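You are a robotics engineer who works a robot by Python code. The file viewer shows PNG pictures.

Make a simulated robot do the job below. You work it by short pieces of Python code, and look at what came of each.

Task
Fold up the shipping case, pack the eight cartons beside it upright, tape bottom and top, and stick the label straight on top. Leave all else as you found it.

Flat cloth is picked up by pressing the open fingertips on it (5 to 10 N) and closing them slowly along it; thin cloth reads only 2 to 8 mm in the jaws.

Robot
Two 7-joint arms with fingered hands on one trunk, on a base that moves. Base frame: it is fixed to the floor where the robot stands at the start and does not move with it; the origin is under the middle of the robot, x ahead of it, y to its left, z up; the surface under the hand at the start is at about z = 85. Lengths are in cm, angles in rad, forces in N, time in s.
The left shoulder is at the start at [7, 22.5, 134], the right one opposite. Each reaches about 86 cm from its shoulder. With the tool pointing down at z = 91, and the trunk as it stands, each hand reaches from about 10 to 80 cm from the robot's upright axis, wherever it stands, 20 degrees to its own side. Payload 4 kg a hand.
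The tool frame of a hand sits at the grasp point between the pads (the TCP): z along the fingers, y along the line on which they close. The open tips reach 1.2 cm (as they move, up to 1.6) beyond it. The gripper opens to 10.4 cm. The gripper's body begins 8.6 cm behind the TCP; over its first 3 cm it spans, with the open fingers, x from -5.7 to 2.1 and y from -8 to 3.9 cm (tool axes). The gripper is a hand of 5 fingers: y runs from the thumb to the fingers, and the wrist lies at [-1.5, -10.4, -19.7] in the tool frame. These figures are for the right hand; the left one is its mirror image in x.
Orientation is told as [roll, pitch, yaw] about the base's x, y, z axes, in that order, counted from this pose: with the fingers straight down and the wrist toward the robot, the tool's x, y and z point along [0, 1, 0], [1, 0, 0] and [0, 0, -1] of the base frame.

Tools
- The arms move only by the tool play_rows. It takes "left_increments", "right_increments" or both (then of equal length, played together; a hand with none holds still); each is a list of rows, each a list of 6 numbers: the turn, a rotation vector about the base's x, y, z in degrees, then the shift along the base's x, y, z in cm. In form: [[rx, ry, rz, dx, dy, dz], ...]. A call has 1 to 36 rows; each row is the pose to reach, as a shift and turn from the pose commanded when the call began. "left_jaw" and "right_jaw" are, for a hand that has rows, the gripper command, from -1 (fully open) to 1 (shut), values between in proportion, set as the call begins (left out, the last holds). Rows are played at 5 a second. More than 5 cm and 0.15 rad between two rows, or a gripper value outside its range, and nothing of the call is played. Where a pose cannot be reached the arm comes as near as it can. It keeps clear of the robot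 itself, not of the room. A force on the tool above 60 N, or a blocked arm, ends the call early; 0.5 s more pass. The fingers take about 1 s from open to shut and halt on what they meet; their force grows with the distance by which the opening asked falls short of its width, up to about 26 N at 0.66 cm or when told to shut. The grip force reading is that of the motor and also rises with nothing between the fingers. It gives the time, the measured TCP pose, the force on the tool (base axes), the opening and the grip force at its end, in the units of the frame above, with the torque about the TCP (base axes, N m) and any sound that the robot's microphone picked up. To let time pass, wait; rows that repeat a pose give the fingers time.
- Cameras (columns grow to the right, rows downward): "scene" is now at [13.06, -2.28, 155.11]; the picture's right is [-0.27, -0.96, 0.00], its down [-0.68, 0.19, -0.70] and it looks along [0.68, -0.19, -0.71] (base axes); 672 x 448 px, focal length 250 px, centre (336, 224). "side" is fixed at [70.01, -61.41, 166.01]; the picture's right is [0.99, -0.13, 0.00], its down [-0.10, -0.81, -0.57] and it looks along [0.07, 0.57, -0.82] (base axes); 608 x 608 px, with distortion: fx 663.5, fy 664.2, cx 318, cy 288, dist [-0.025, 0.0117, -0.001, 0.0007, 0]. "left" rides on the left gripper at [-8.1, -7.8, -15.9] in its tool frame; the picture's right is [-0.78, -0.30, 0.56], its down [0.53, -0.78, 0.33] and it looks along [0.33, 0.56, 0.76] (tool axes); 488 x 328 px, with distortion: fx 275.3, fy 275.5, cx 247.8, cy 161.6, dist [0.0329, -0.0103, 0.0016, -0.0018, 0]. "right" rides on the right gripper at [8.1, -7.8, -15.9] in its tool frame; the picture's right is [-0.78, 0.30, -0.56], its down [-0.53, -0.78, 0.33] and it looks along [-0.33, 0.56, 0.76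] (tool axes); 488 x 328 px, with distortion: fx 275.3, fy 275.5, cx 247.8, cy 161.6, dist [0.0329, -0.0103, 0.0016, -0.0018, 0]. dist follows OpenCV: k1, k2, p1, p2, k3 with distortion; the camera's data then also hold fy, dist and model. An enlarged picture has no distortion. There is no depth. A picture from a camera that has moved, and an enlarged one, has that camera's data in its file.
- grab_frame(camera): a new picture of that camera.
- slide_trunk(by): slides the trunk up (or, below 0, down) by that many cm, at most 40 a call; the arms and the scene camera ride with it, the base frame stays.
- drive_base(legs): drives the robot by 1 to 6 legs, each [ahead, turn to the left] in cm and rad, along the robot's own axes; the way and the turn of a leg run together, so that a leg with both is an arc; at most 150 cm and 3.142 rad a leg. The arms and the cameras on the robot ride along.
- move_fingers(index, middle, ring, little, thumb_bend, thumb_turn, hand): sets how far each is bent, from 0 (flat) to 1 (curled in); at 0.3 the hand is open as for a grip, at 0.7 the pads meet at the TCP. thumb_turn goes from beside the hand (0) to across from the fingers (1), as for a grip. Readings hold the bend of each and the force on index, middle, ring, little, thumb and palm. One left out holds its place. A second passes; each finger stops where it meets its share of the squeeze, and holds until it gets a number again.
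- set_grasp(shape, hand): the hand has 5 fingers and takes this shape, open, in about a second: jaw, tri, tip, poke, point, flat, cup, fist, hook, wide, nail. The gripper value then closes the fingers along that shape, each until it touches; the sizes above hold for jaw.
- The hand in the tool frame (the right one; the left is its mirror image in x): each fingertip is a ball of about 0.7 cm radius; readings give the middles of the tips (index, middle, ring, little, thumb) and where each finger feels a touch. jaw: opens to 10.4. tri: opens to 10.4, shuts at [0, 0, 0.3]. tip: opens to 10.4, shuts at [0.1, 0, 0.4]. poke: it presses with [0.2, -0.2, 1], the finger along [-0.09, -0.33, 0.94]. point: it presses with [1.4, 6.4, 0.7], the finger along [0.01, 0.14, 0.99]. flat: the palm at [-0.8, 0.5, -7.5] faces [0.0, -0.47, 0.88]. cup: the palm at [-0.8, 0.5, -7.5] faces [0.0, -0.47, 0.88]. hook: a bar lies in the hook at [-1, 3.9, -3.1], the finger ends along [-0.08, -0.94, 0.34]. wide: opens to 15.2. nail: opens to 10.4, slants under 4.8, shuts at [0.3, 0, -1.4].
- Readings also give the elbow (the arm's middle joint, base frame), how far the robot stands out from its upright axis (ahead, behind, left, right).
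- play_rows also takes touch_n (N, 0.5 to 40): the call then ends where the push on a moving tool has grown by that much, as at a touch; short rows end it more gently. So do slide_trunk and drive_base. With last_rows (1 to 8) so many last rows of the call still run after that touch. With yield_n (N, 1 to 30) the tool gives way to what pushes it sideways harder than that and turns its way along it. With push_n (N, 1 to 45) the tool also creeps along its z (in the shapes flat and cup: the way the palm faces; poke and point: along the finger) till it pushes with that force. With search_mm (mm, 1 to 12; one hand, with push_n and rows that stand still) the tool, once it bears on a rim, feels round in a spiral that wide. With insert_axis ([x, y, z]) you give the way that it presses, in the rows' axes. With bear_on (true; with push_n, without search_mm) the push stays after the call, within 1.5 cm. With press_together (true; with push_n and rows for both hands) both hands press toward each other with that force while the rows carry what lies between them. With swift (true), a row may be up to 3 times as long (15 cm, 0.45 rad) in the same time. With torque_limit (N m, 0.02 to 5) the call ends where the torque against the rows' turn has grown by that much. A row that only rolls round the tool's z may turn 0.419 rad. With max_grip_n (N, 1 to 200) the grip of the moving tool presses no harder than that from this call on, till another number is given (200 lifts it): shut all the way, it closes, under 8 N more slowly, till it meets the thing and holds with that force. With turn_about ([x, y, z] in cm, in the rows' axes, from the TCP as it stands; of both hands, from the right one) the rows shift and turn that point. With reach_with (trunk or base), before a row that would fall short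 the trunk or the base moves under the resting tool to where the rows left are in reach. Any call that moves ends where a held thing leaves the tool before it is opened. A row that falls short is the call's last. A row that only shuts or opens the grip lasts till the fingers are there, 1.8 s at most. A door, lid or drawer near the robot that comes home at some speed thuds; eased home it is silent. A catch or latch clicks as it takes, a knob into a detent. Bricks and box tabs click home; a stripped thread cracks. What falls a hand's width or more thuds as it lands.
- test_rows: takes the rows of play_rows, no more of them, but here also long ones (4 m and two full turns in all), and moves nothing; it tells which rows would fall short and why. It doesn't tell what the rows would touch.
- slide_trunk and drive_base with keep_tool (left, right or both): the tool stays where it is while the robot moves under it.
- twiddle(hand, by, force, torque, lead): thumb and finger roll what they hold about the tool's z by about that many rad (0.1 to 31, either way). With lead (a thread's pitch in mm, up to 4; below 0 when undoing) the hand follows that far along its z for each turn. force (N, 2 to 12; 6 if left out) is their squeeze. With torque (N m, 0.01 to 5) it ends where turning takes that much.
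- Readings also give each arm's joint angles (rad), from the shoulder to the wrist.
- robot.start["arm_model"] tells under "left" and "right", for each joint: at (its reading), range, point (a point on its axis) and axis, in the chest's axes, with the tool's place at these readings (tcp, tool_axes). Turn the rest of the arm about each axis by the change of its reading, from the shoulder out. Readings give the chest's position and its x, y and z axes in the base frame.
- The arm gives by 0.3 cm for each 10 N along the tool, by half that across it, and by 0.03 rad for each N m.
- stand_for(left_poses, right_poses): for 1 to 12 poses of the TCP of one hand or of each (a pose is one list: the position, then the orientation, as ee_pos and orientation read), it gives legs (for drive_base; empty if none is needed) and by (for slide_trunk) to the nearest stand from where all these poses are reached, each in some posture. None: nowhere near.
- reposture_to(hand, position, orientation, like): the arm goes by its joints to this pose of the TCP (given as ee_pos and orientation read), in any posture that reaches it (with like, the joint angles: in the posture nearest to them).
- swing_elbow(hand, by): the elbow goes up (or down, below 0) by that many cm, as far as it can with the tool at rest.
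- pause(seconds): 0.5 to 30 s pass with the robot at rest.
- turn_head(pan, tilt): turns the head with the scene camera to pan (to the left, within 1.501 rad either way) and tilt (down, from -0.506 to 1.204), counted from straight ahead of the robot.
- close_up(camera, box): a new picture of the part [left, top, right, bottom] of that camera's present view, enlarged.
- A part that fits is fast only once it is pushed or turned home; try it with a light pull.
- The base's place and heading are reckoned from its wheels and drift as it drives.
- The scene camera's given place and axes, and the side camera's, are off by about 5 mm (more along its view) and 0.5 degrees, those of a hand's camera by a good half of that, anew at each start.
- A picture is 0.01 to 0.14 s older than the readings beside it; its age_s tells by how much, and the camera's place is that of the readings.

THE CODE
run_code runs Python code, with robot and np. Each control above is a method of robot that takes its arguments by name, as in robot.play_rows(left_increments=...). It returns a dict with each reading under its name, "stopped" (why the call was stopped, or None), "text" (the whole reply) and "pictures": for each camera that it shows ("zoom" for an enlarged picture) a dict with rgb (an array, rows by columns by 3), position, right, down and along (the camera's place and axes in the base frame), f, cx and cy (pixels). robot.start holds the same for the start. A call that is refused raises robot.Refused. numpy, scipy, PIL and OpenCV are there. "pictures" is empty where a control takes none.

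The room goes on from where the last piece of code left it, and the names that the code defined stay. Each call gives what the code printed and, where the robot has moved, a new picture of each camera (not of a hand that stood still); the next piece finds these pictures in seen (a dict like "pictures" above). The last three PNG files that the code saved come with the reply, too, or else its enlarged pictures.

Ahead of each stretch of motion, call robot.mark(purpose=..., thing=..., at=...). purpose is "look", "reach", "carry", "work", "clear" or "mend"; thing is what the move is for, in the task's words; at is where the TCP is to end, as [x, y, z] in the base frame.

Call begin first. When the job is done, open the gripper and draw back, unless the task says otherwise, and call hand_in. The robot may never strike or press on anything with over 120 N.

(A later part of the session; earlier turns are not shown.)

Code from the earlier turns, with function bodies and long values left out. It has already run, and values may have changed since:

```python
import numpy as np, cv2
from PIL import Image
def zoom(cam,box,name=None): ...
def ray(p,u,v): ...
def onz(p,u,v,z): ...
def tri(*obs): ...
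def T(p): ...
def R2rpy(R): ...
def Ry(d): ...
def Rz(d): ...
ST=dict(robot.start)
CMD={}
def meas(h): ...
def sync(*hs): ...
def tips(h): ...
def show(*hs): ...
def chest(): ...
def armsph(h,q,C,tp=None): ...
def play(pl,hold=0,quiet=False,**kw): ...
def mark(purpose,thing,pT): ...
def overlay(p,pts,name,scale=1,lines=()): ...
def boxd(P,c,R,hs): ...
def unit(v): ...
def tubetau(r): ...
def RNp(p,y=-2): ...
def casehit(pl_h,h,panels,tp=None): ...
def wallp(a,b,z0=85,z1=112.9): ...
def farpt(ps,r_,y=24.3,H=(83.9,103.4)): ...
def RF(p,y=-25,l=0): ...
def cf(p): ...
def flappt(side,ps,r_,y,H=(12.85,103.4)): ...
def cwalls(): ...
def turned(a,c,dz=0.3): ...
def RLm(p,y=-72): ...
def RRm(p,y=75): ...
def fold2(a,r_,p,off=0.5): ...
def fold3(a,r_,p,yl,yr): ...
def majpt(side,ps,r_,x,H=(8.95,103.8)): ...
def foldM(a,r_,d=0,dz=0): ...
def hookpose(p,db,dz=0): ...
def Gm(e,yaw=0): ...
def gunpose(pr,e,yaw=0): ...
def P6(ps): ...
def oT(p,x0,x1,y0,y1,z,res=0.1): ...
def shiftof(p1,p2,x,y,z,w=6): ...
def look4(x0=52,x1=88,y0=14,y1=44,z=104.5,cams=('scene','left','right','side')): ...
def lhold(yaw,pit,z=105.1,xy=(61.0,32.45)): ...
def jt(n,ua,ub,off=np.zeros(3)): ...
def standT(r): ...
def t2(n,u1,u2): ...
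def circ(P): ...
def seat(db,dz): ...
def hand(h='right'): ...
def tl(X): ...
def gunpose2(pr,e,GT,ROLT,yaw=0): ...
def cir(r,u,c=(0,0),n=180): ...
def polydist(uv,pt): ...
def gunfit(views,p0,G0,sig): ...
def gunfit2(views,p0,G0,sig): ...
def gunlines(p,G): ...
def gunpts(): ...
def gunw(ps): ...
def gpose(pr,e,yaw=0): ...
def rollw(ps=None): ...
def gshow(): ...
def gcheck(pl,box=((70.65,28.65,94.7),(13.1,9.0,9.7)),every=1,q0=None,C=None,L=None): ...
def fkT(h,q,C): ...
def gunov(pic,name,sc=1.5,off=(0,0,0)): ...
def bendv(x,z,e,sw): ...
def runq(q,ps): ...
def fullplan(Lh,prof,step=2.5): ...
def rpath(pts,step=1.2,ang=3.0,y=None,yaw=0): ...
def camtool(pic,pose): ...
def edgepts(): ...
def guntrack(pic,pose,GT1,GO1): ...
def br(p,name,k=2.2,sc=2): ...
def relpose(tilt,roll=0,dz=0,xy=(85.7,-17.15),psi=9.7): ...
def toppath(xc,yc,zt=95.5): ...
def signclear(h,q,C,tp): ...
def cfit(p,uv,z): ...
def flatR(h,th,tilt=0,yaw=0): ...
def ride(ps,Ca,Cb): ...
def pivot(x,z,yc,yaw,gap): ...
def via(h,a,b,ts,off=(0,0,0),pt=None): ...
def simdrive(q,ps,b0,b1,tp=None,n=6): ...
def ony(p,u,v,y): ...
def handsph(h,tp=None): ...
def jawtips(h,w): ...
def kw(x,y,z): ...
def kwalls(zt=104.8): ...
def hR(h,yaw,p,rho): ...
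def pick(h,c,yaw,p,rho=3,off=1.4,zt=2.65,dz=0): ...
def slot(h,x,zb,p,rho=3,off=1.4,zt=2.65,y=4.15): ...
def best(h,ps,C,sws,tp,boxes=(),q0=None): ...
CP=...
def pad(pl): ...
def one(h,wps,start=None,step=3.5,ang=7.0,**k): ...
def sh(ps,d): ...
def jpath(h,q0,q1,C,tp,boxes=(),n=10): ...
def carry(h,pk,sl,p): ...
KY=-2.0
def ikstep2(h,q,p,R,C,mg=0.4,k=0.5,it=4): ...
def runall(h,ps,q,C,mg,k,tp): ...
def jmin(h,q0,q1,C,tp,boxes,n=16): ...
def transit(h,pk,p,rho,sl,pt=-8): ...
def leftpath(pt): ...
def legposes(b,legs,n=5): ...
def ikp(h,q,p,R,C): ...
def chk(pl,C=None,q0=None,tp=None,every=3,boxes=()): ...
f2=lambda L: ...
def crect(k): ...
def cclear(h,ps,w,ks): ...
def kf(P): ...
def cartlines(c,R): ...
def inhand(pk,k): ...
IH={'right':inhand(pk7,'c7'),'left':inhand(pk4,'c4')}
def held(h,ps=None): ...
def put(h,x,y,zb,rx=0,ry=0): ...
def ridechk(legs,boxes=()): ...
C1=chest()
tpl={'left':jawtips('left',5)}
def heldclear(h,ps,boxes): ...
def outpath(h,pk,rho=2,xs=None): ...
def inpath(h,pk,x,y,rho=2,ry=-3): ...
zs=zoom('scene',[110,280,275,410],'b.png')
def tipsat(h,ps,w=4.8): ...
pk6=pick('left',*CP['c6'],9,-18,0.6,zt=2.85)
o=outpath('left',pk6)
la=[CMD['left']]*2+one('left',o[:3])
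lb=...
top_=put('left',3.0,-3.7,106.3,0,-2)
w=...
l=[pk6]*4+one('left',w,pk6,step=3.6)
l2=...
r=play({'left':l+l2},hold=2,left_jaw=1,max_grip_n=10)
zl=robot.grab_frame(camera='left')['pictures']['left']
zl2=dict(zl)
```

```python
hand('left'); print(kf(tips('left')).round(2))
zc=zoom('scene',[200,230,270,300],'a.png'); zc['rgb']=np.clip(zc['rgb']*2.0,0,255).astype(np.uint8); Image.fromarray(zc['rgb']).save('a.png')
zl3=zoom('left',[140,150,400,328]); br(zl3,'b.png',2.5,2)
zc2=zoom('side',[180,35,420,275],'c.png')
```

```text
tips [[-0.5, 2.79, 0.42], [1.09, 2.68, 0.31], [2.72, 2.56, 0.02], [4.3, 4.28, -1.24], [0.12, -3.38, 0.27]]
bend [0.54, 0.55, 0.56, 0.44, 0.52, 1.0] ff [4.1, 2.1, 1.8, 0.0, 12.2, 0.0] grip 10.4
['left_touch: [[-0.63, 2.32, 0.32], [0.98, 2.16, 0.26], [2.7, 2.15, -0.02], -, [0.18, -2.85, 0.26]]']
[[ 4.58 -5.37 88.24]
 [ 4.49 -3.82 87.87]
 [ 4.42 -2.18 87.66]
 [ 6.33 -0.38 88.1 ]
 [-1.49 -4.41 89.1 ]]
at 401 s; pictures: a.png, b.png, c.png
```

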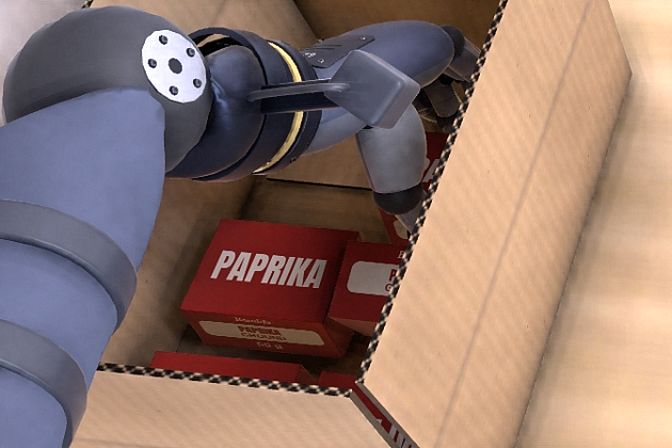

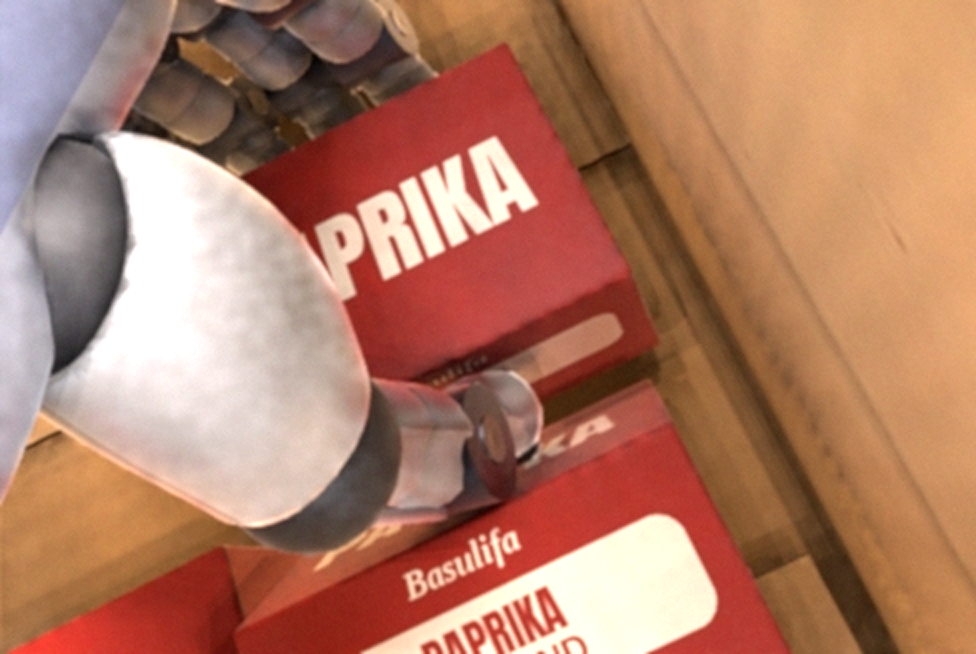

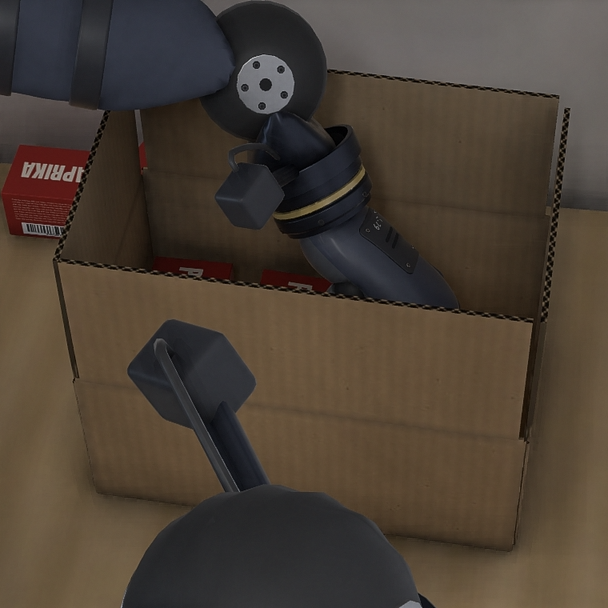

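```python
for n,b,z in [('Lf',(558,96),104.85),('Nl',(110,108),104.55),('Nr',(55,257),104.7),('Rn',(60,263),104.8),('Rf',(532,321),104.7),('Fl',(567,109),104.5)]: print(n,kf(T(onz(zc2,*b,z))).round(2))
g=lambda u,v:f2([(u,v)])[0]
X,e=tri((zl3,*g(235,628)),(zc,348,241)); P1=kf(T(X)); print('top/front left',P1.round(2),e)
def onky(p,u,v,y):
    o,d=ray(p,u,v); o=kf(T(o)); d=T(d)@Rz(KY); return o+d*(y-o[1])/d[1]
print('front bottom left',onky(zc,328,316,P1[1]).round(2))
print('top/front right',kf(T(onz(zl3,*g(672,423),P1[2]))).round(2))
for z in (86.2,87,87.6,88.2): print('top far right at',z,kf(T(onz(zl3,*g(650,381),z))).round(2),'left',kf(T(onz(zl3,*g(226,548),z))).round(2))
print('BL top',[kf(T(onz(zc,*uv,89.55)))[:2].round(1).tolist() for uv in [(221,219),(361,233),(324,322),(180,309)]],'AL far',[kf(T(onz(zc,*uv,89.65)))[:2].round(1).tolist() for uv in [(153,352),(306,366),(321,372)]])
print('held',[kf(T(onz(zl3,*g(*uv),z))).round(1).tolist() for uv,z in [((508,43),89.7),((632,281),89.7),((658,343),85.7)]])
print('flap edges',kf(T(onz(zl3,*g(632,146),85.7))).round(1),kf(T(onz(zl3,*g(807,556),85.7))).round(1))
```

```text
Lf [ 11.05   8.7  104.85]
Nl [-14.35   4.12 104.55]
Nr [-14.29  -8.64 104.7 ]
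Rn [-13.87  -9.15 104.8 ]
Rf [ 11.21  -9.58 104.7 ]
Fl [ 11.66   8.07 104.5 ]
top/front left [-3.03 -0.39 92.26] [0.1, 0.1]
front bottom left [-6.66 -0.39 91.67]
top/front right [-3.03 -7.15 92.26]
top far right at 86.2 [-2.02 -7.18 86.2 ] left [-1.45  1.84 86.2 ]
top far right at 87 [-2.08 -7.18 87.  ] left [-1.53  1.5  87.  ]
top far right at 87.6 [-2.12 -7.17 87.6 ] left [-1.58  1.25 87.6 ]
top far right at 88.2 [-2.16 -7.17 88.2 ] left [-1.64  1.   88.2 ]
BL top [[-1.4, 7.9], [-1.4, 0.5], [-6.2, 0.7], [-6.4, 8.0]] AL far [[-8.7, 8.3], [-8.5, 0.7], [-8.7, -0.1]]
held [[4.1, -7.6, 89.7], [-0.7, -7.6, 89.7], [-1.4, -7.7, 85.7]]
flap edges [ 2.4 -9.1 85.7] [-5.8 -8.3 85.7]
at 401 s; pictures: none, as the robot has not moved
```

```python
KC=np.array([72.6,30.97]); KY=-2.9
sync('left'); cur=CMD['left']; print(kf(cur[0]),kf(tips('left')).round(2))
ex_=Rz(KY)@np.array([1.,0,0])
l=[sh(cur,ex_*a+[0,0,b]) for a,b in [(0.2,0.4),(1.0,0.7),(2.0,0.7),(2.5,0.4),(2.5,-0.05)]]
chk({'left':l},every=0,tp=tpl,boxes=kwalls())
mark('mend','carton',l[-1][0]); r=play({'left':l},hold=2); print(T(ST['left_mean force']))
cur=CMD['left']
hvB=(kw(-2.2,-4.4,94.0),hR('left',KY,12,-18))
l=[cur]*2+one('left',[sh(cur,(-0.1,0,3.5)),sh(cur,(-2.5,0.1,5.5)),hvB],step=2.2)
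chk({'left':l},every=0,tp={'left':jawtips('left',6.2)},boxes=kwalls())
r=play({'left':l},left_jaw=-0.18,hold=1)
zl=robot.grab_frame(camera='left')['pictures']['left']; br(zl,'a.png',2.3,2)
zc=zoom('scene',[200,230,270,300]); br(zc,'b.png',2,1)
```

```text
[ 3.26 -4.6  88.89] [[ 5.96 -5.3  88.24]
 [ 5.85 -3.75 87.87]
 [ 5.76 -2.11 87.66]
 [ 7.63 -0.28 88.1 ]
 [-0.12 -4.44 89.1 ]]
n 5 {'l sign': (17.0, 4, 10), 'l err': (-0.0, 4, 0), 'l wall': (15.8, 0, 17), 'l elbwall': (18.0, 0, 11), 'l box': (0.4, 3, 34), 'arms': (33.3, 3, 0)}
["left joints allow a turn about the tool's z of: [0.175, -1.222]", 'stops so far: 2']
left p [78.19 26.1  88.67] rpy [-18.   8.  -5.] F [-1.2  0.5  4.4] Tq [ 0.    0.02 -0.04] w 4.63 ff [4.6, 1.6, 1.5, 0.0, 10.8, 0.0] elb [ 43.  28. 120.] q [ 0.72  0.03 -0.59  0.61  0.92 -0.87 -0.4 ]
[-1.83  0.28  3.75]
n 9 {'l sign': (16.9, 0, 10), 'l err': (-0.0, 8, 0), 'l wall': (15.2, 8, 7), 'l elbwall': (15.2, 8, 7), 'l box': (0.2, 0, 34), 'arms': (33.1, 3, 0)}
["left joints allow a turn about the tool's z of: [0.873, -2.094]", 'stops so far: 2']
left p [70.33 26.62 93.58] rpy [-18.  11.  -6.] F [ 1.  -0.2 -0.3] Tq [-0.01 -0.01 -0.06] w 6.09 ff [0.1, 0.0, 0.1, 0.1, 0.0, 0.1] elb [ 34.  32. 116.] q [ 0.5   0.27 -0.61  1.24  0.84 -1.13 -0.11]
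at 406 s; pictures: scene, left, side, a.png, b.png
```

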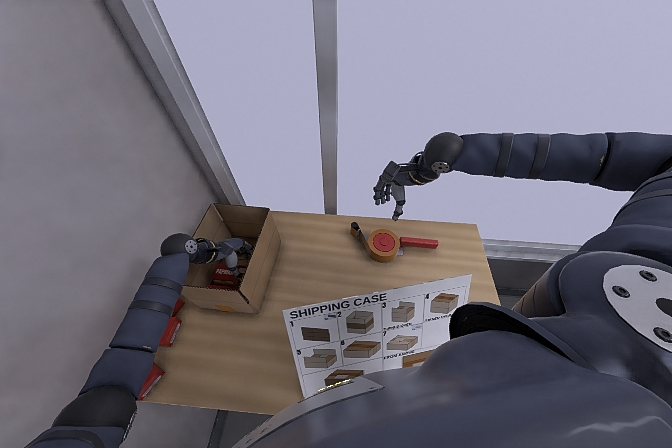

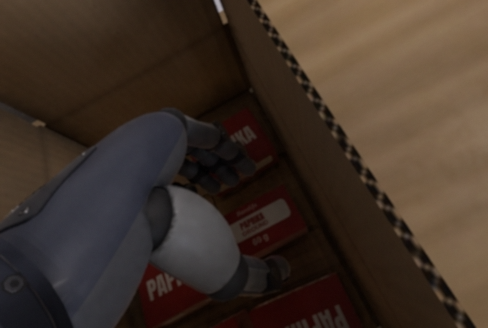

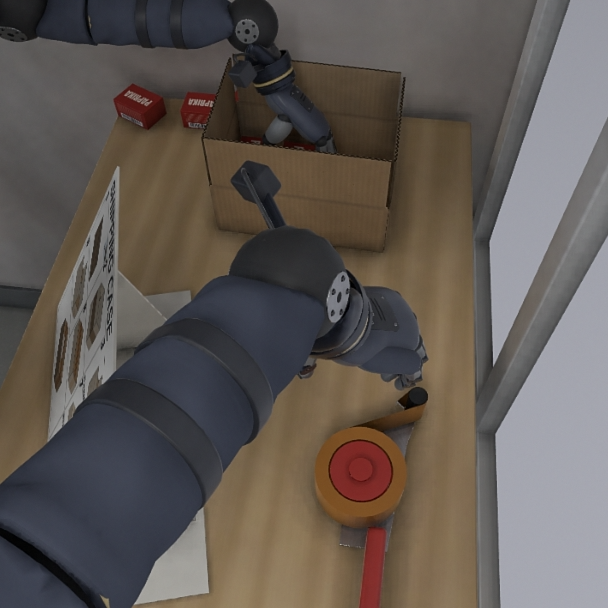

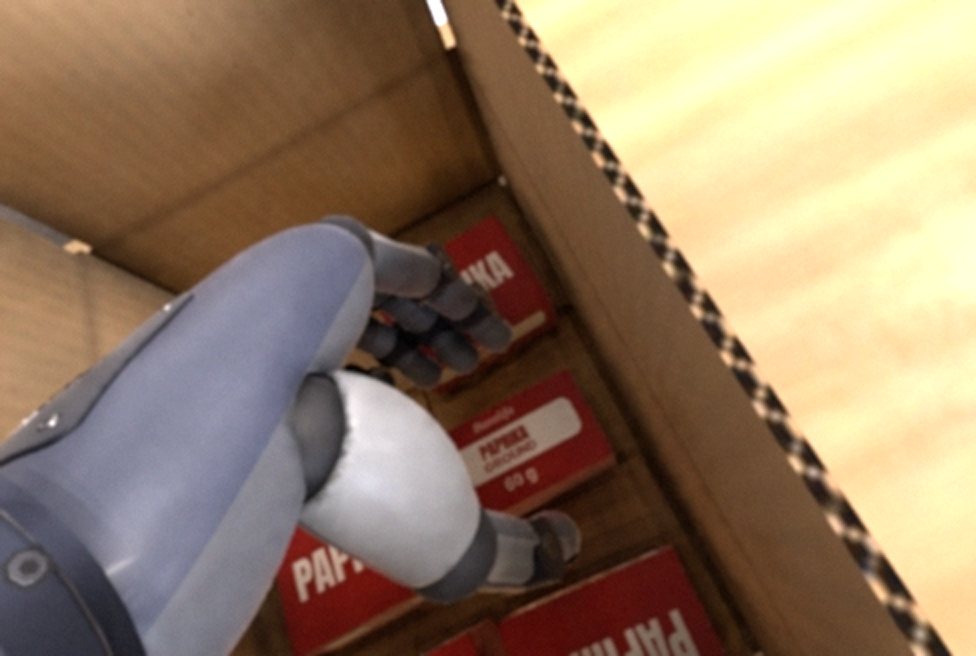

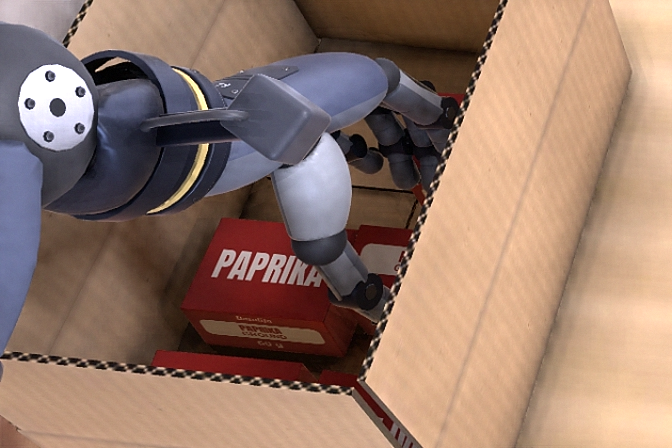

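```python
print('cmd',CMD['left'][0].round(2)); sync('left')
for n,uv,z in [('B far right',(568,370),90.5),('B near right',(611,455),90.5),('B far',(451,431),90.5),('C far right',(494,215),89.65),('C near right',(547,298),89.65),('A far right',(672,545),89.65),('A far left',(499,622),89.65),('floor far right',(503,181),85.65),('near flap edge',(625,462),85.65)]: print(n,kf(T(onz(zl,*g(*uv),z))).round(2))
print('scene B far left',kf(T(onz(zc,362,226,90.6))).round(2),'A far left',kf(T(onz(zc,321,372,89.8))).round(2),'BL far right',kf(T(onz(zc,358,233,89.6))).round(2))
print(kf(tips('left')).round(2))
```

```text
cmd [70.18 26.69 94.  ]
B far right [-0.37 -7.35 90.5 ]
B near right [-4.08 -7.31 90.5 ]
B far [-0.46 -1.93 90.5 ]
C far right [ 8.4  -7.64 89.65]
C near right [ 3.25 -8.01 89.65]
A far right [-7.75 -7.8  89.65]
A far left [-7.58 -0.75 89.65]
floor far right [12.76 -9.14 85.65]
near flap edge [-4.11 -7.82 85.65]
scene B far left [-0.13  0.12 90.6 ] A far left [-7.42 -0.27 89.8 ] BL far right [-0.1   0.66 89.6 ]
[[ 1.42 -5.34 92.68]
 [ 1.62 -3.68 92.07]
 [ 1.66 -2.2  92.05]
 [ 1.98 -0.35 92.54]
 [-5.91 -4.4  94.05]]
at 406 s; pictures: none, as the robot has not moved
```

```python
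cur=CMD['left']; pkB=sh(cur,(-0.05,0,-4.65))
mark('mend','carton',pkB[0]); r=play({'left':one('left',[pkB],step=1.4)},left_jaw=-0.03,hold=1); print(kf(tips('left')).round(2))
if not r['stopped'] and np.linalg.norm(ST['left_contact_force'])<3:
    m=meas('left'); RcB=Rz(KY)@Ry(90); IH['left']=(m[1].T@(kw(-2.15,-3.7,87.9)-m[0]),m[1].T@RcB)
    def cpose(c,Rc): R=Rc@IH['left'][1].T; return np.array(c,float)-R@IH['left'][0],R
    PV=np.array([51.,29,85]); YB=0
    def tiltB(th,dz=0):
        Rc=Rz(YB)@Ry(th); return cpose(PV+[0,0,dz]-Rc@np.array([2.55,0,-2.0]),Rc)
    w=[sh(pkB,(0.2,0,5)),(kw(-1.0,-4.0,101),pkB[1]),(kw(-1,-3.6,109.5),hR('left',KY,5,-16)),(np.array([63,27.5,111]),hR('left',-2,-3,-15)),tiltB(62,19),tiltB(45,8),tiltB(35,1.2)]
    l=[pkB]*4+one('left',w,pkB)+[tiltB(35,0.5),tiltB(35,0.1)]
    for MODEL in ([.6,1],[.5,.5]): q=chk({'left':l},every=0 if MODEL[1]==1 else 4,tp={'left':jawtips('left',3.8)},boxes=kwalls())
    V=np.array([[x,y,z] for z in(-2,0,2) for x in(-2.6,0,2.6) for y in(-3.6,0,3.6)])
    print('carton clear',[round(float(min(boxd(V@held('left',x)[1].T+held('left',x)[0],np.array(b[0]),Rz(b[2]),np.array(b[1])).min() for b in kwalls())),1) for x in l])
    P,r_=armsph('left',q['left'],C1,jawtips('left',3.8)); print('lowest',(P[:,2]-r_).min()-85,(P[:,2]-r_).argmin(),(jawtips('left',3.8)@l[-1][1].T+l[-1][0]-PV).round(2))
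```

```text
["left joints allow a turn about the tool's z of: [0.698, -1.92]", 'stops so far: 2']
left p [70.38 26.7  90.3 ] rpy [-17.   9.  -6.] F [-7.1  0.3 19.8] Tq [ 0.4  -0.99  0.1 ] w 5.23 ff [0.1, 7.3, 13.0, 0.0, 0.1, 0.0] elb [ 33.  32. 116.] q [ 0.48  0.25 -0.61  1.13  0.86 -1.02 -0.21]
[[ 1.35 -5.27 89.65]
 [ 1.11 -3.59 89.12]
 [ 1.28 -2.07 89.05]
 [ 1.76 -0.1  89.72]
 [-5.45 -4.29 90.53]]
at 408 s; pictures: scene, left, side
```

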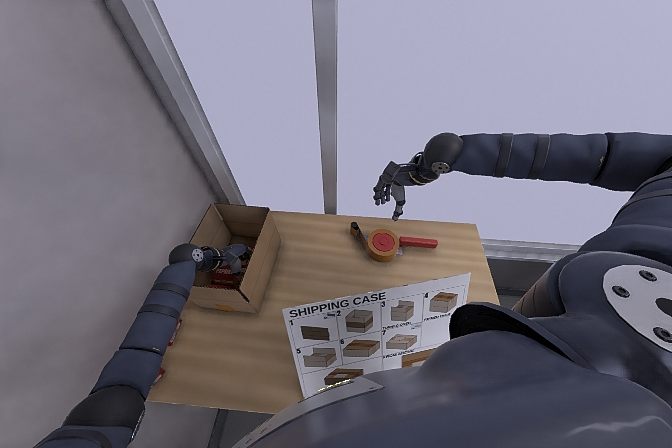

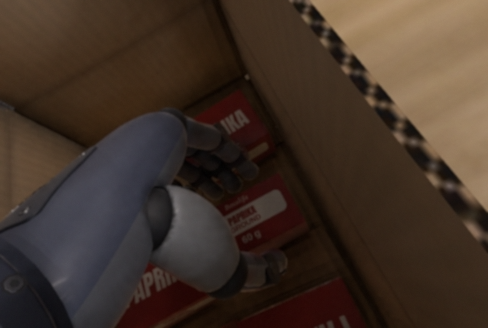

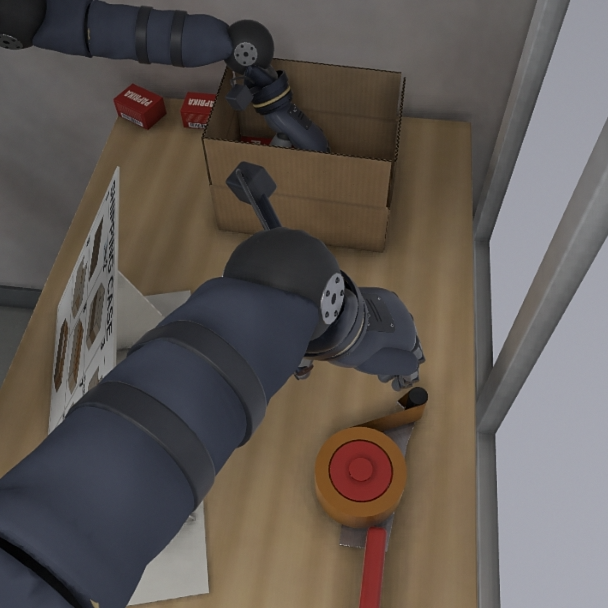

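```python
hand('left')
import re,ast
def touches(h):
    l=[x for x in ST['text'].split('\n') if h+'_touch' in x]
    if not l: return []
    return ast.literal_eval(re.sub(r'(?<=[\[ ])-(?=[,\]])','None',l[0].split(': ')[1]))
p,R=meas('left')
for t in touches('left'):
    if t: print(t,kf(p+R@np.array(t)).round(2))
zl3=zoom('left',[160,60,340,240]); br(zl3,'a.png',2.8,2)
zc=zoom('scene',[200,230,270,300]); br(zc,'b.png',2,1)
```

```text
tips [[-0.65, 3.45, 0.34], [1.11, 3.21, 0.38], [2.59, 3.31, -0.02], [4.27, 3.58, -1.3], [0.0, -3.45, 0.31]]
bend [0.5, 0.51, 0.5, 0.49, 0.5, 1.0] ff [0.1, 7.3, 13.0, 0.0, 0.1, 0.0] grip 0.0
['left_touch: [-, [1.31, 5.14, -0.41], [2.96, 4.83, -0.78], -, -]']
[1.31, 5.14, -0.41] [ 3.14 -3.27 89.52]
[2.96, 4.83, -0.78] [ 2.91 -1.57 89.43]
at 408 s; pictures: a.png, b.png
```

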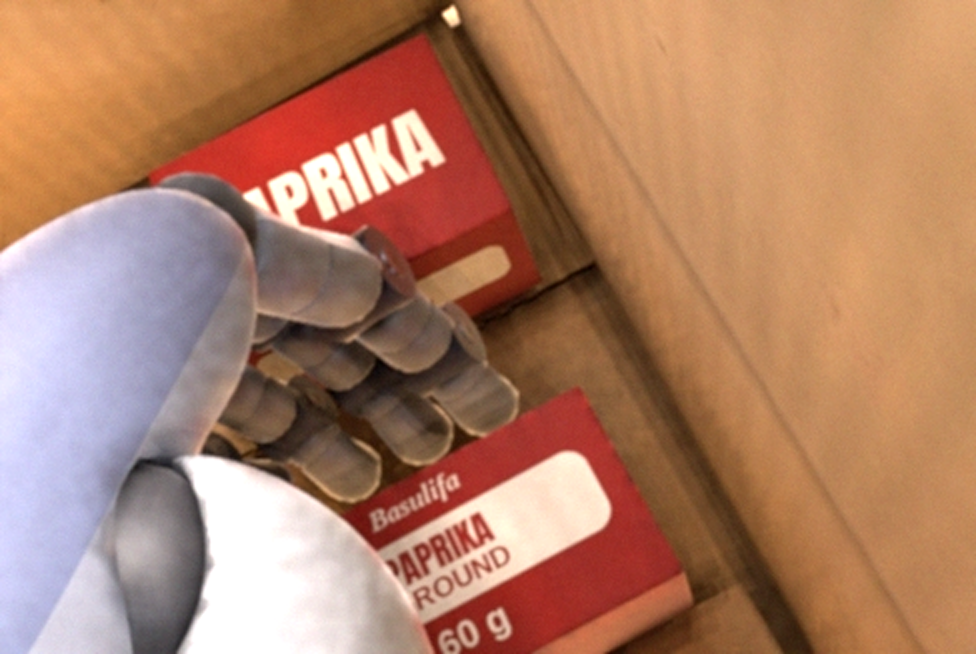

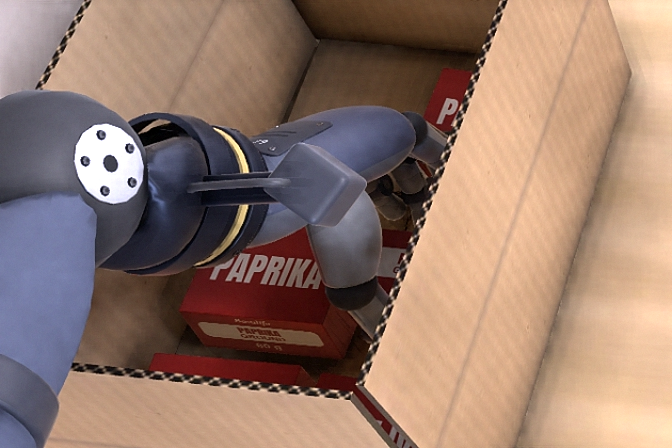

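```python
_hs_old=handsph
def handsph(h,tp=None):
    P,r_=_hs_old(h,tp); m=np.array([1 if h=='right' else -1,1,1.]); t=np.array(ST[h+'_fingertips'] if tp is None else tp)
    for i in range(4):
        if t[i,2]>-2.2 and t[i,1]<6.3:
            k=np.clip((7.0-t[i,1])/3.8,0.3,1.1); P[15+2*i,1:]=t[i,1:]+[1.5*k,-1.45-0.5*(1-k)]; P[14+2*i,1:]=np.maximum(P[14+2*i,1:],[t[i,1]+2.2*k-(0.9 if i==3 else 0),-9]); P[14+2*i,2]=t[i,2]-4.2
    return P,r_
pkB=(kw(-2.65,-4.35,89.55),hR('left',KY,6,-18)); tp0=np.array([[-0.62,3.4,0.35],[1.1,3.4,0.4],[2.72,3.4,0],[4.27,3.58,-1.3],[0,-3.45,0.3]])
print(kf(tp0@pkB[1].T+pkB[0]).round(2))
hs,hr=handsph('left',tp0); d=boxd(kf(hs@pkB[1].T+pkB[0]),np.array([5.55,-4.2,87.55]),np.eye(3),np.array([2.55,3.6,2.0]))-hr; print('to C',d.min(),d.argmin())
l=[(kw(-2.45,-4.35,90.1),hR('left',KY,8.5,-18)),(kw(-2.65,-4.35,89.9),hR('left',KY,6.5,-18)),pkB]
chk({'left':l},every=0,tp={'left':tp0},boxes=kwalls())
r=play({'left':l},hold=1); print(kf(tips('left')).round(2),touches('left'))
```

```text
[[ 0.69 -5.16 89.07]
 [ 0.69 -3.54 88.49]
 [ 0.73 -1.87 88.37]
 [ 1.05 -0.01 89.1 ]
 [-6.11 -4.33 89.61]]
to C -0.0961643701777416 19
n 3 {'l sign': (15.9, 2, 18), 'l err': (-0.0, 2, 0), 'l wall': (15.2, 1, 17), 'l elbwall': (16.7, 0, 11), 'l box': (0.6, 2, 17), 'arms': (34.0, 2, 0)}
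["left joints allow a turn about the tool's z of: [0.873, -1.92]", 'stops so far: 2']
left p [69.47 26.99 89.64] rpy [-18.   6.  -5.] F [-0.1 -0.9 -0.3] Tq [-0.   -0.04  0.01] w 5.39 ff [0.0, 0.0, 0.1, 0.1, 0.0, 0.1] elb [ 31.  31. 115.] q [ 0.41  0.28 -0.58  1.19  0.89 -0.96 -0.24]
[[ 0.47 -4.99 89.16]
 [ 0.49 -3.39 88.64]
 [ 0.55 -1.64 88.44]
 [ 0.81  0.18 89.17]
 [-6.38 -4.09 89.71]] []
at 410 s; pictures: scene, right, left, side
```

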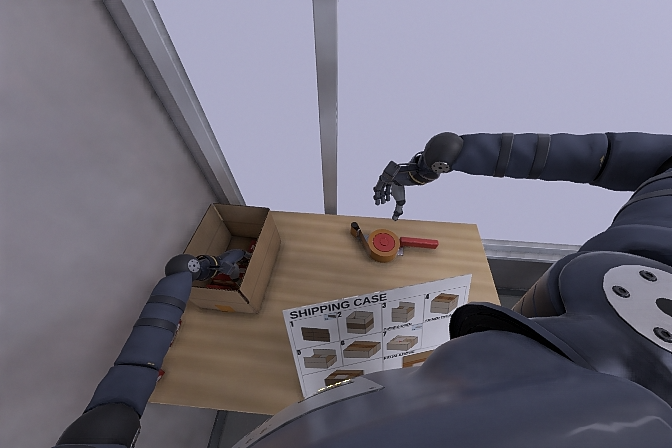

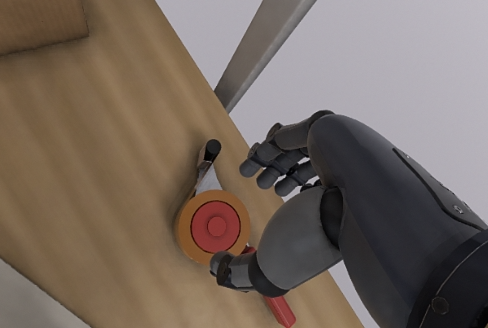

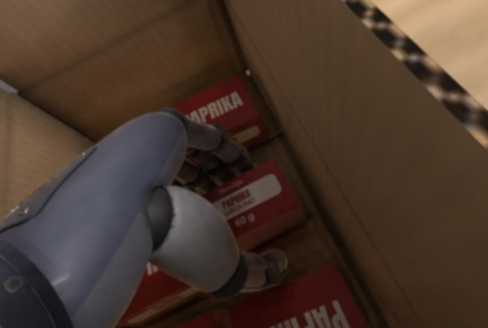

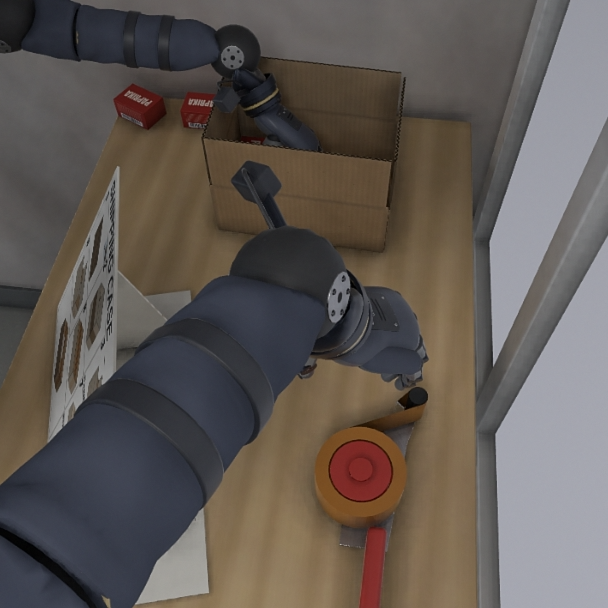

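```python
pkB2=sh(pkB,ex_*0.65+[0,0,-0.15]); m=sh(meas('left'),ex_*0.65+[0,0,-0.15]); RcB=Rz(KY)@Ry(90); IH['left']=(m[1].T@(kw(-2.15,-3.7,87.9)-m[0]),m[1].T@RcB)
def cpose(c,Rc): R=Rc@IH['left'][1].T; return np.array(c,float)-R@IH['left'][0],R
PV=np.array([50.,28,85]); YB=0
def tiltB(th,dz=0):
    Rc=Rz(YB)@Ry(th); return cpose(PV+[0,0,dz]-Rc@np.array([2.55,0,-2.0]),Rc)
w=[sh(pkB2,(0.1,0,5)),(kw(-1.0,-4.0,101),pkB[1]),(kw(-1,-3.6,110.5),hR('left',KY,3,-16)),(np.array([62,27.5,112]),hR('left',-2,-5,-15)),tiltB(66,20),tiltB(48,8),tiltB(37,1.2)]
l=[sh(pkB,ex_*0.3),pkB2,pkB2,pkB2]+one('left',w,pkB2)+[tiltB(37,0.5),tiltB(37,0.15)]
tpB={'left':jawtips('left',3.8)}
for MODEL in ([.6,1],[.5,.5]): q=chk({'left':l},every=0 if MODEL[1]==1 else 4,tp=tpB,boxes=kwalls())
V=np.array([[x,y,z] for z in(-2,0,2) for x in(-2.6,0,2.6) for y in(-3.6,0,3.6)])
print('carton clear',[round(float(min(boxd(V@held('left',x)[1].T+held('left',x)[0],np.array(b[0]),Rz(b[2]),np.array(b[1])).min() for b in kwalls())),1) for x in l])
P,r_=armsph('left',q['left'],C1,tpB['left']); o=np.argsort(P[:,2]-r_)[:6]; print('lowest',[(int(i),round(float(P[i,2]-r_[i]-85),1),P[i].round(0).tolist()) for i in o]); print((tpB['left']@l[-1][1].T+l[-1][0]-PV).round(2))
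print('to c1/c2',[(boxd(P,*[crect(k)[0],Rz(crect(k)[2]),crect(k)[1]])-r_).min().round(1) for k in('c1','c2')])
```

```text
n 25 {'l sign': (16.0, 0, 18), 'l err': (-0.0, 24, 0), 'l wall': (11.6, 12, 7), 'l elbwall': (11.6, 12, 7), 'l box': (0.5, 1, 16), 'arms': (31.7, 9, 0)}
0 l [70. 27. 90.] elb [ 32.  31. 115.] [ 0.4  0.3 -0.6  1.2  0.9 -1.  -0.2]
4 l [70. 27. 91.] elb [ 32.  31. 115.] [ 0.4  0.3 -0.6  1.2  0.9 -1.  -0.2]
8 l [ 71.  27. 106.] elb [ 33.  35. 117.] [ 0.5  0.4 -0.5  1.6  0.8 -1.3  0.1]
12 l [ 63.  27. 112.] elb [ 24.  37. 117.] [ 0.3  0.6 -0.4  2.1  0.8 -1.3  0.2]
16 l [ 50.  28. 109.] elb [  3.  34. 123.] [-0.5  0.8  0.   2.3  1.1 -0.7 -0.2]
20 l [48. 28. 95.] elb [  4.  22. 117.] [-0.5  0.4  0.   1.7  2.1 -0.7 -1.7]
24 l [48. 28. 89.] elb [  9.  20. 114.] [-0.4  0.3  0.1  1.3  2.2 -1.  -2.1]
n 25 {'l sign': (16.0, 0, 18), 'l err': (-0.0, 24, 0), 'l wall': (11.6, 12, 7), 'l elbwall': (11.6, 12, 7), 'l box': (0.5, 1, 16), 'arms': (31.7, 9, 0)}
carton clear [1.3, 1.3, 1.3, 1.3, 1.3, 1.3, 1.5, 1.7, 1.9, 2.1, 2.7, 3.1, 3.2, 2.5, 3.2, 4.7, 5.8, 5.8, 5.9, 6.1, 6.3, 6.5, 6.7, 6.7, 6.7]
lowest [(31, 1.2, [46.0, 28.0, 87.0]), (40, 1.9, [43.0, 29.0, 88.0]), (26, 3.7, [40.0, 30.0, 91.0]), (28, 4.8, [50.0, 28.0, 91.0]), (29, 4.8, [51.0, 30.0, 91.0]), (27, 5.1, [50.0, 27.0, 91.0])]
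[[-0.31 -1.22  5.92]
 [ 0.15  0.39  5.58]
 [ 0.35  2.07  5.62]
 [-0.3   3.96  6.33]
 [-3.84 -0.4   2.  ]]
to c1/c2 [np.float64(8.8), np.float64(11.9)]
at 410 s; pictures: none, as the robot has not moved
```

```python
print(len(l))
for i,x in enumerate(l): print(i,x[0].round(1),np.degrees(R2rpy(x[1])).round(0))
show(); print(CP); print(IH)
for c in ['scene','side','left']:
    p=robot.grab_frame(camera=c)['pictures'][c]; seen[c]=p
    Image.fromarray(cv2.resize(p['rgb'],None,fx=2,fy=2,interpolation=cv2.INTER_CUBIC)).save(c+'.png')
```

```text
25
0 [70.  26.7 89.6] [-18.   6.  -5.]
1 [70.4 26.7 89.4] [-18.   6.  -5.]
2 [70.4 26.7 89.4] [-18.   6.  -5.]
3 [70.4 26.7 89.4] [-18.   6.  -5.]
4 [70.4 26.7 91.1] [-18.   6.  -5.]
5 [70.5 26.7 94.6] [-18.   6.  -5.]
6 [71.  26.9 98. ] [-18.   6.  -5.]
7 [ 71.4  27.  101.5] [-18.   6.  -5.]
8 [ 71.4  27.2 105.6] [-17.   5.  -4.]
9 [ 71.4  27.4 109.3] [-16.   4.  -4.]
10 [ 71.1  27.4 110.9] [-16.   2.  -3.]
11 [ 67.8  27.5 111.6] [-15.  -1.  -2.]
12 [ 63.4  27.5 112. ] [-15.  -4.  -1.]
13 [ 59.6  27.5 111.9] [-15.  -7.  -1.]
14 [ 55.3  27.5 111.4] [-16. -11.  -2.]
15 [ 51.7  27.6 110.5] [-17. -15.  -2.]
16 [ 50.   27.6 109.4] [-17. -19.  -2.]
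17 [ 49.4  27.6 106.9] [-17. -24.  -2.]
18 [ 49.1  27.6 103. ] [-17. -29.  -3.]
19 [48.8 27.6 98.9] [-16. -34.  -3.]
20 [48.4 27.6 95.4] [-16. -39.  -3.]
21 [48.  27.6 91.9] [-16. -44.  -3.]
22 [47.8 27.6 90.2] [-15. -47.  -3.]
23 [47.8 27.6 89.5] [-15. -47.  -3.]
24 [47.8 27.6 89.1] [-15. -47.  -3.]
left p [69.47 26.99 89.64] rpy [-18.   6.  -5.] F [-0.1 -0.9 -0.3] Tq [-0.   -0.04  0.01] w 5.39 ff [0.0, 0.0, 0.1, 0.1, 0.0, 0.1] elb [ 31.  31. 115.] q [ 0.41  0.28 -0.58  1.19  0.89 -0.96 -0.24]
right p [ 81.57 -12.81 112.05] rpy [ 8. 12. 30.] F [ 0.3  0.1 -0.3] Tq [-0.    0.02 -0.03] w 5.61 ff [0.1, 0.0, 0.0, 0.1, 0.0, 0.1] elb [ 66. -47. 142.] q [ 1.39  1.4  -1.74  2.09  1.13 -0.89  0.86]
{'c1': ((40.45, 47.6), 65), 'c2': ((52.4, 47.7), 89), 'c3': ((59.85, 50.5), -18), 'c4': ((43.4, 41.05), -50), 'c5': ((41.05, 31.3), 38), 'c6': ((47.45, 21.5), 18), 'c7': ((92.88, 2.2), -3.3), 'c8': ((62.0, -40.35), 65)}
{'right': (array([-1.38,  0.08,  0.7 ]), array([[-0.  ,  1.  , -0.03],
       [ 0.98, -0.01, -0.21],
       [-0.21, -0.03, -0.98]])), 'left': (array([0.91, 0.27, 1.36]), array([[ 0.31,  0.95,  0.01],
       [ 0.1 , -0.04,  0.99],
       [ 0.95, -0.31, -0.11]]))}
at 410 s; pictures: scene.png, side.png, left.png
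```

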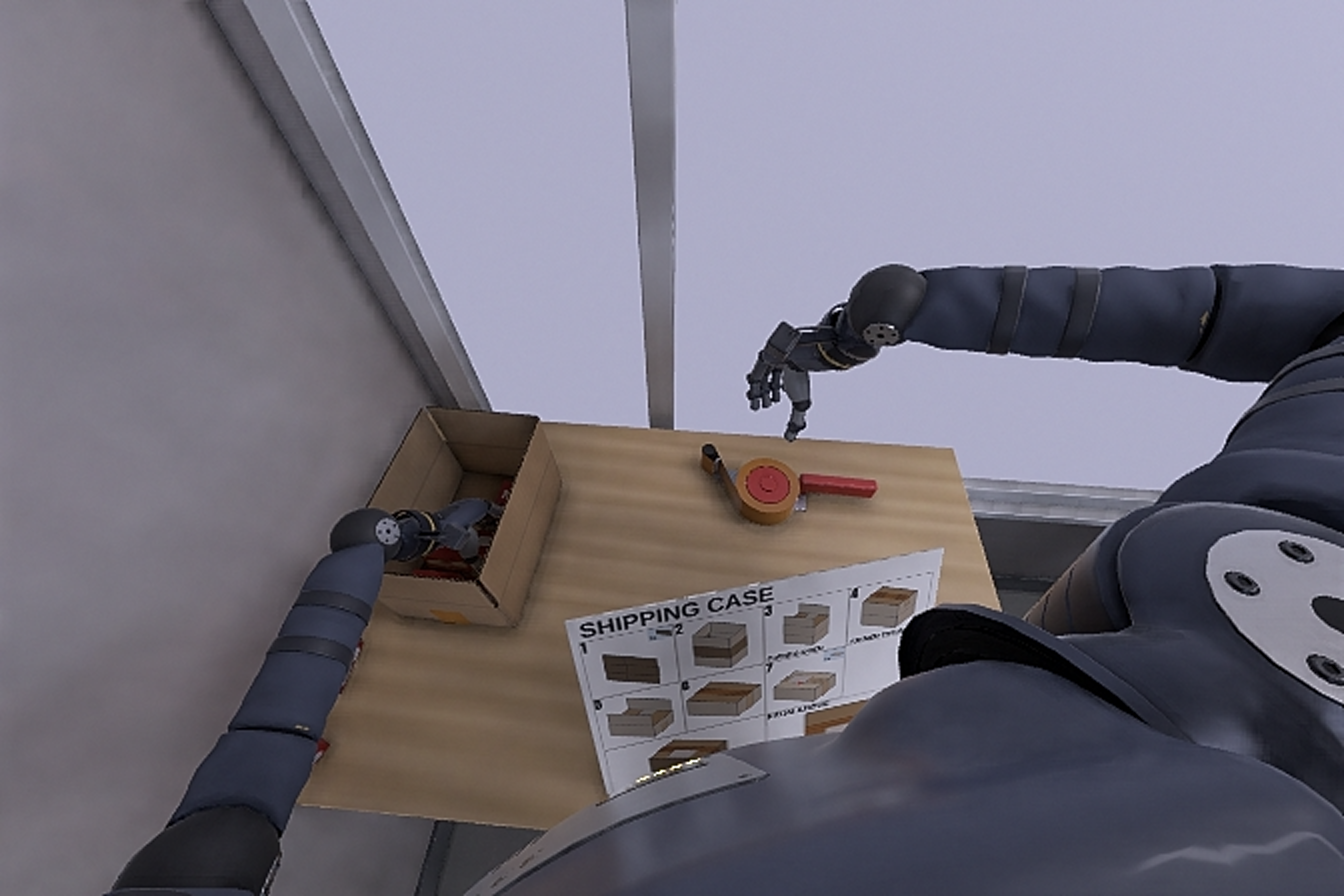

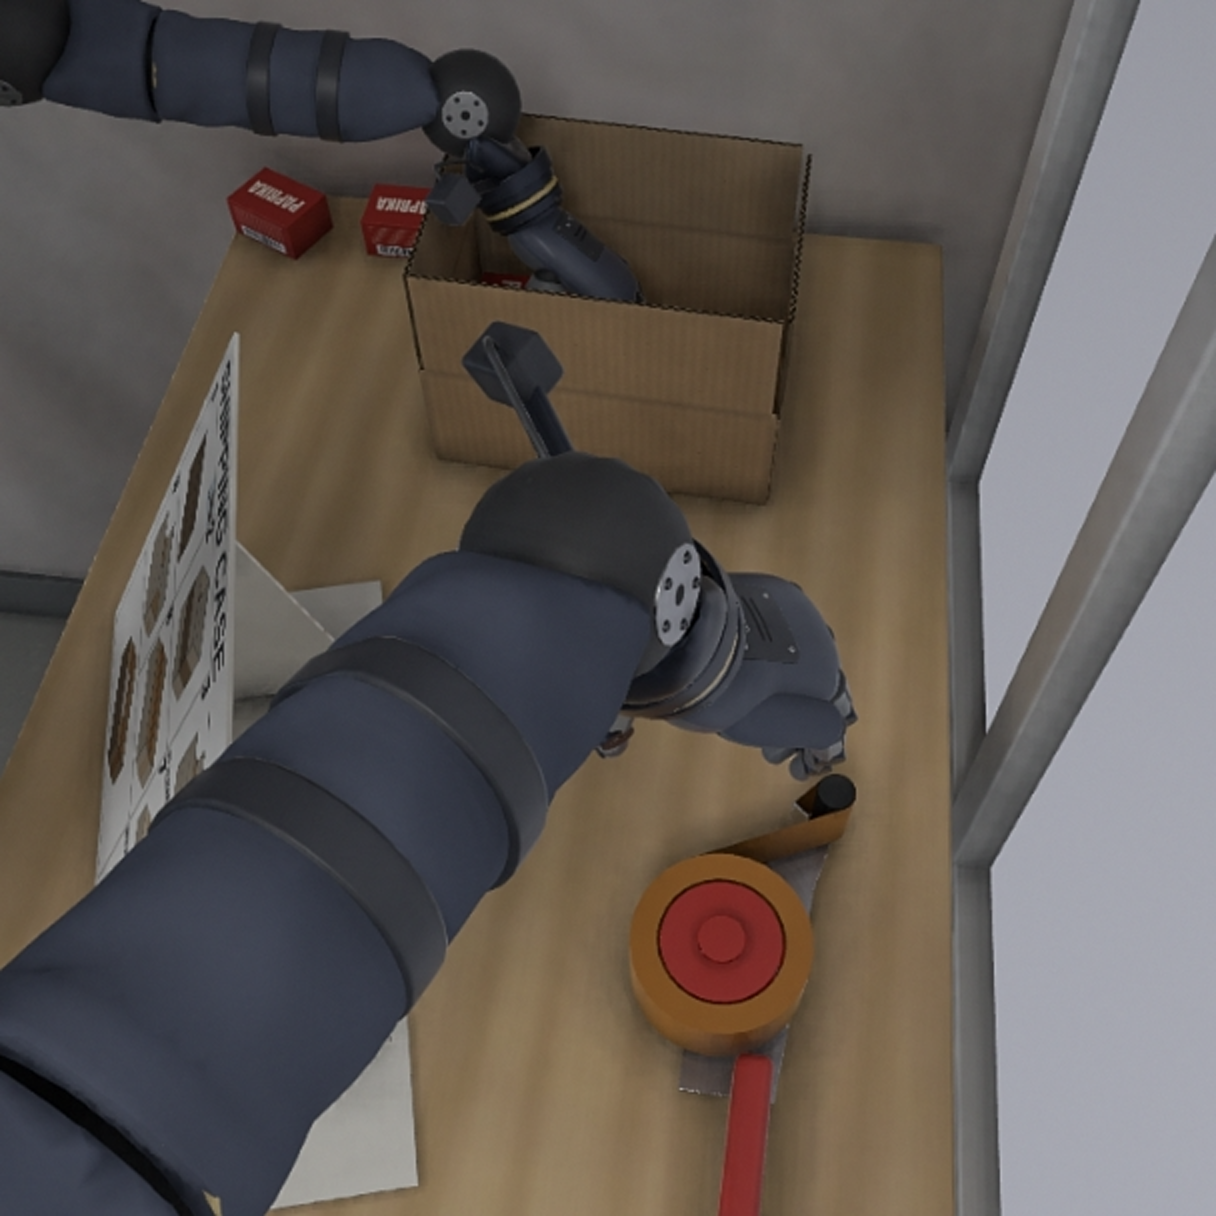

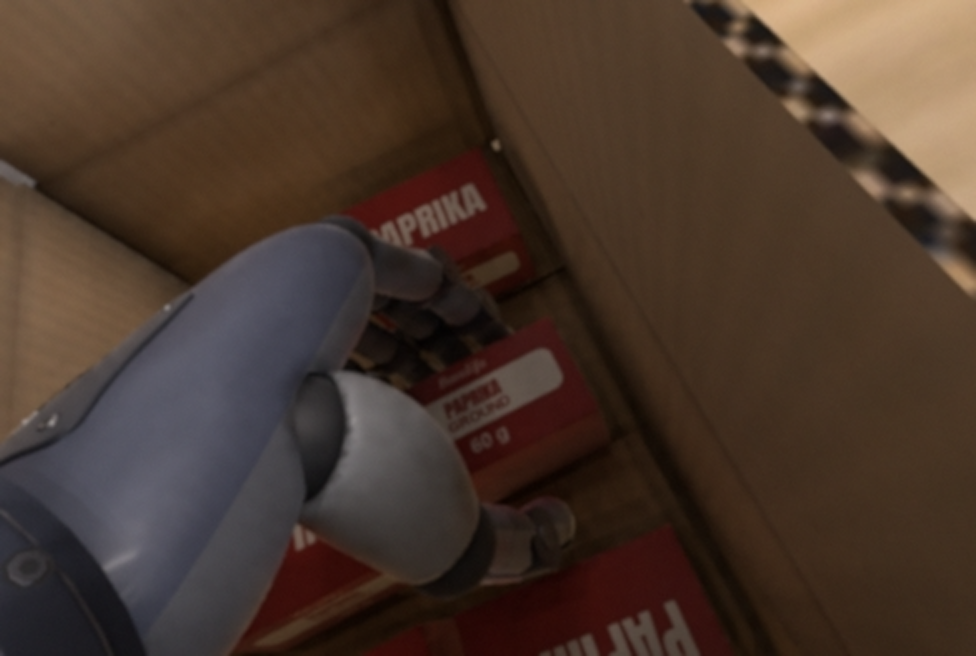

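```python
mark('mend','carton',l[-1][0])
r=play({'left':l[:4]},left_jaw=1,max_grip_n=10)
if not r['stopped'] and 3.2<ST['left_width']<4.8:
    r=play({'left':l[4:]})
hand('left')
```

```text
["left joints allow a turn about the tool's z of: [0.873, -1.92]", 'stops so far: 2']
left p [70.26 26.75 89.55] rpy [-18.   6.  -5.] F [0.1 0.5 0.1] Tq [ 0.03 -0.01 -0.02] w 3.62 ff [1.3, 0.5, 0.8, 0.0, 2.5, 0.0] elb [ 32.  31. 115.] q [ 0.43  0.26 -0.58  1.16  0.88 -0.95 -0.25]
["left joints allow a turn about the tool's z of: [1.92, -1.92]", 'stops so far: 2']
left p [47.61 27.58 89.37] rpy [-15. -47.  -4.] F [ 0.5 -0.2 -0.4] Tq [-0.    0.01 -0.01] w 3.38 ff [5.4, 1.8, 1.2, 0.3, 9.1, 0.1] elb [  9.  19. 114.] q [-0.41  0.23  0.13  1.33  2.16 -1.05 -2.03]
tips [[-0.65, 2.34, 0.47], [1.17, 2.26, 0.4], [2.77, 2.13, 0.05], [4.3, 1.99, -1.19], [-0.13, -2.59, 0.27]]
bend [0.58, 0.58, 0.59, 0.62, 0.56, 1.0] ff [5.4, 1.8, 1.2, 0.3, 9.1, 0.1] grip 9.8
['left_touch: [[-0.58, 1.75, 0.37], [1.1, 1.63, 0.4], [2.76, 1.54, 0.05], -, [-0.06, -1.95, 0.23]]']
at 416 s; pictures: scene, left, side
```

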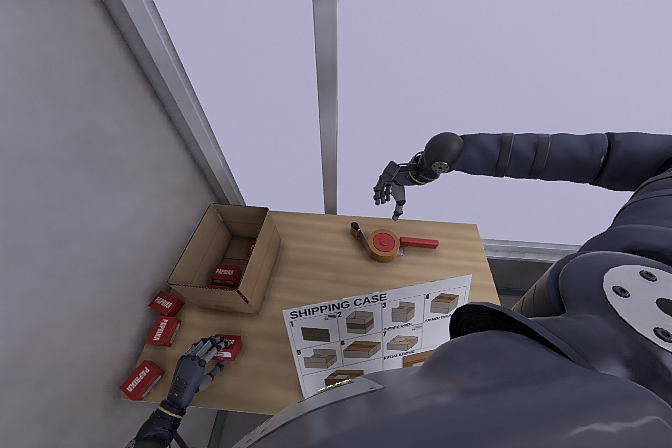

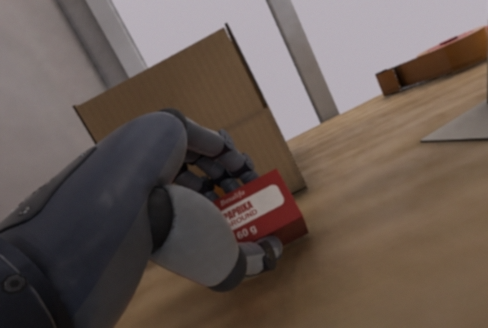

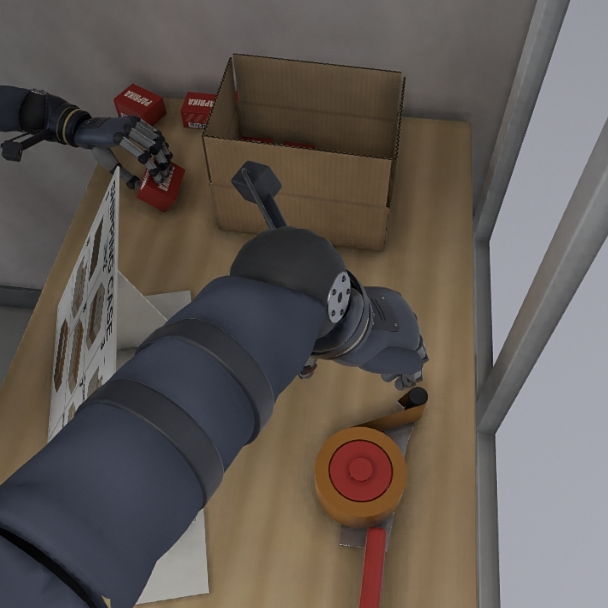

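```python
c,Rc=held('left'); print(c,Rc)
z=zoom('side',[110,120,220,230]); overlay(z,[],'a.png',1,cartlines(c,Rc)); print(z['rgb'].shape)
Image.fromarray(z['rgb']).save('a0.png')
zl=zoom('left',[180,130,340,290]); overlay(zl,[],'b.png',1,cartlines(c,Rc))
```

```text
[48.95 28.01 88.51] [[ 0.8   0.01  0.6 ]
 [-0.    1.   -0.01]
 [-0.6   0.    0.8 ]]
(608, 608, 3)
at 416 s; pictures: a.png, a0.png, b.png
```

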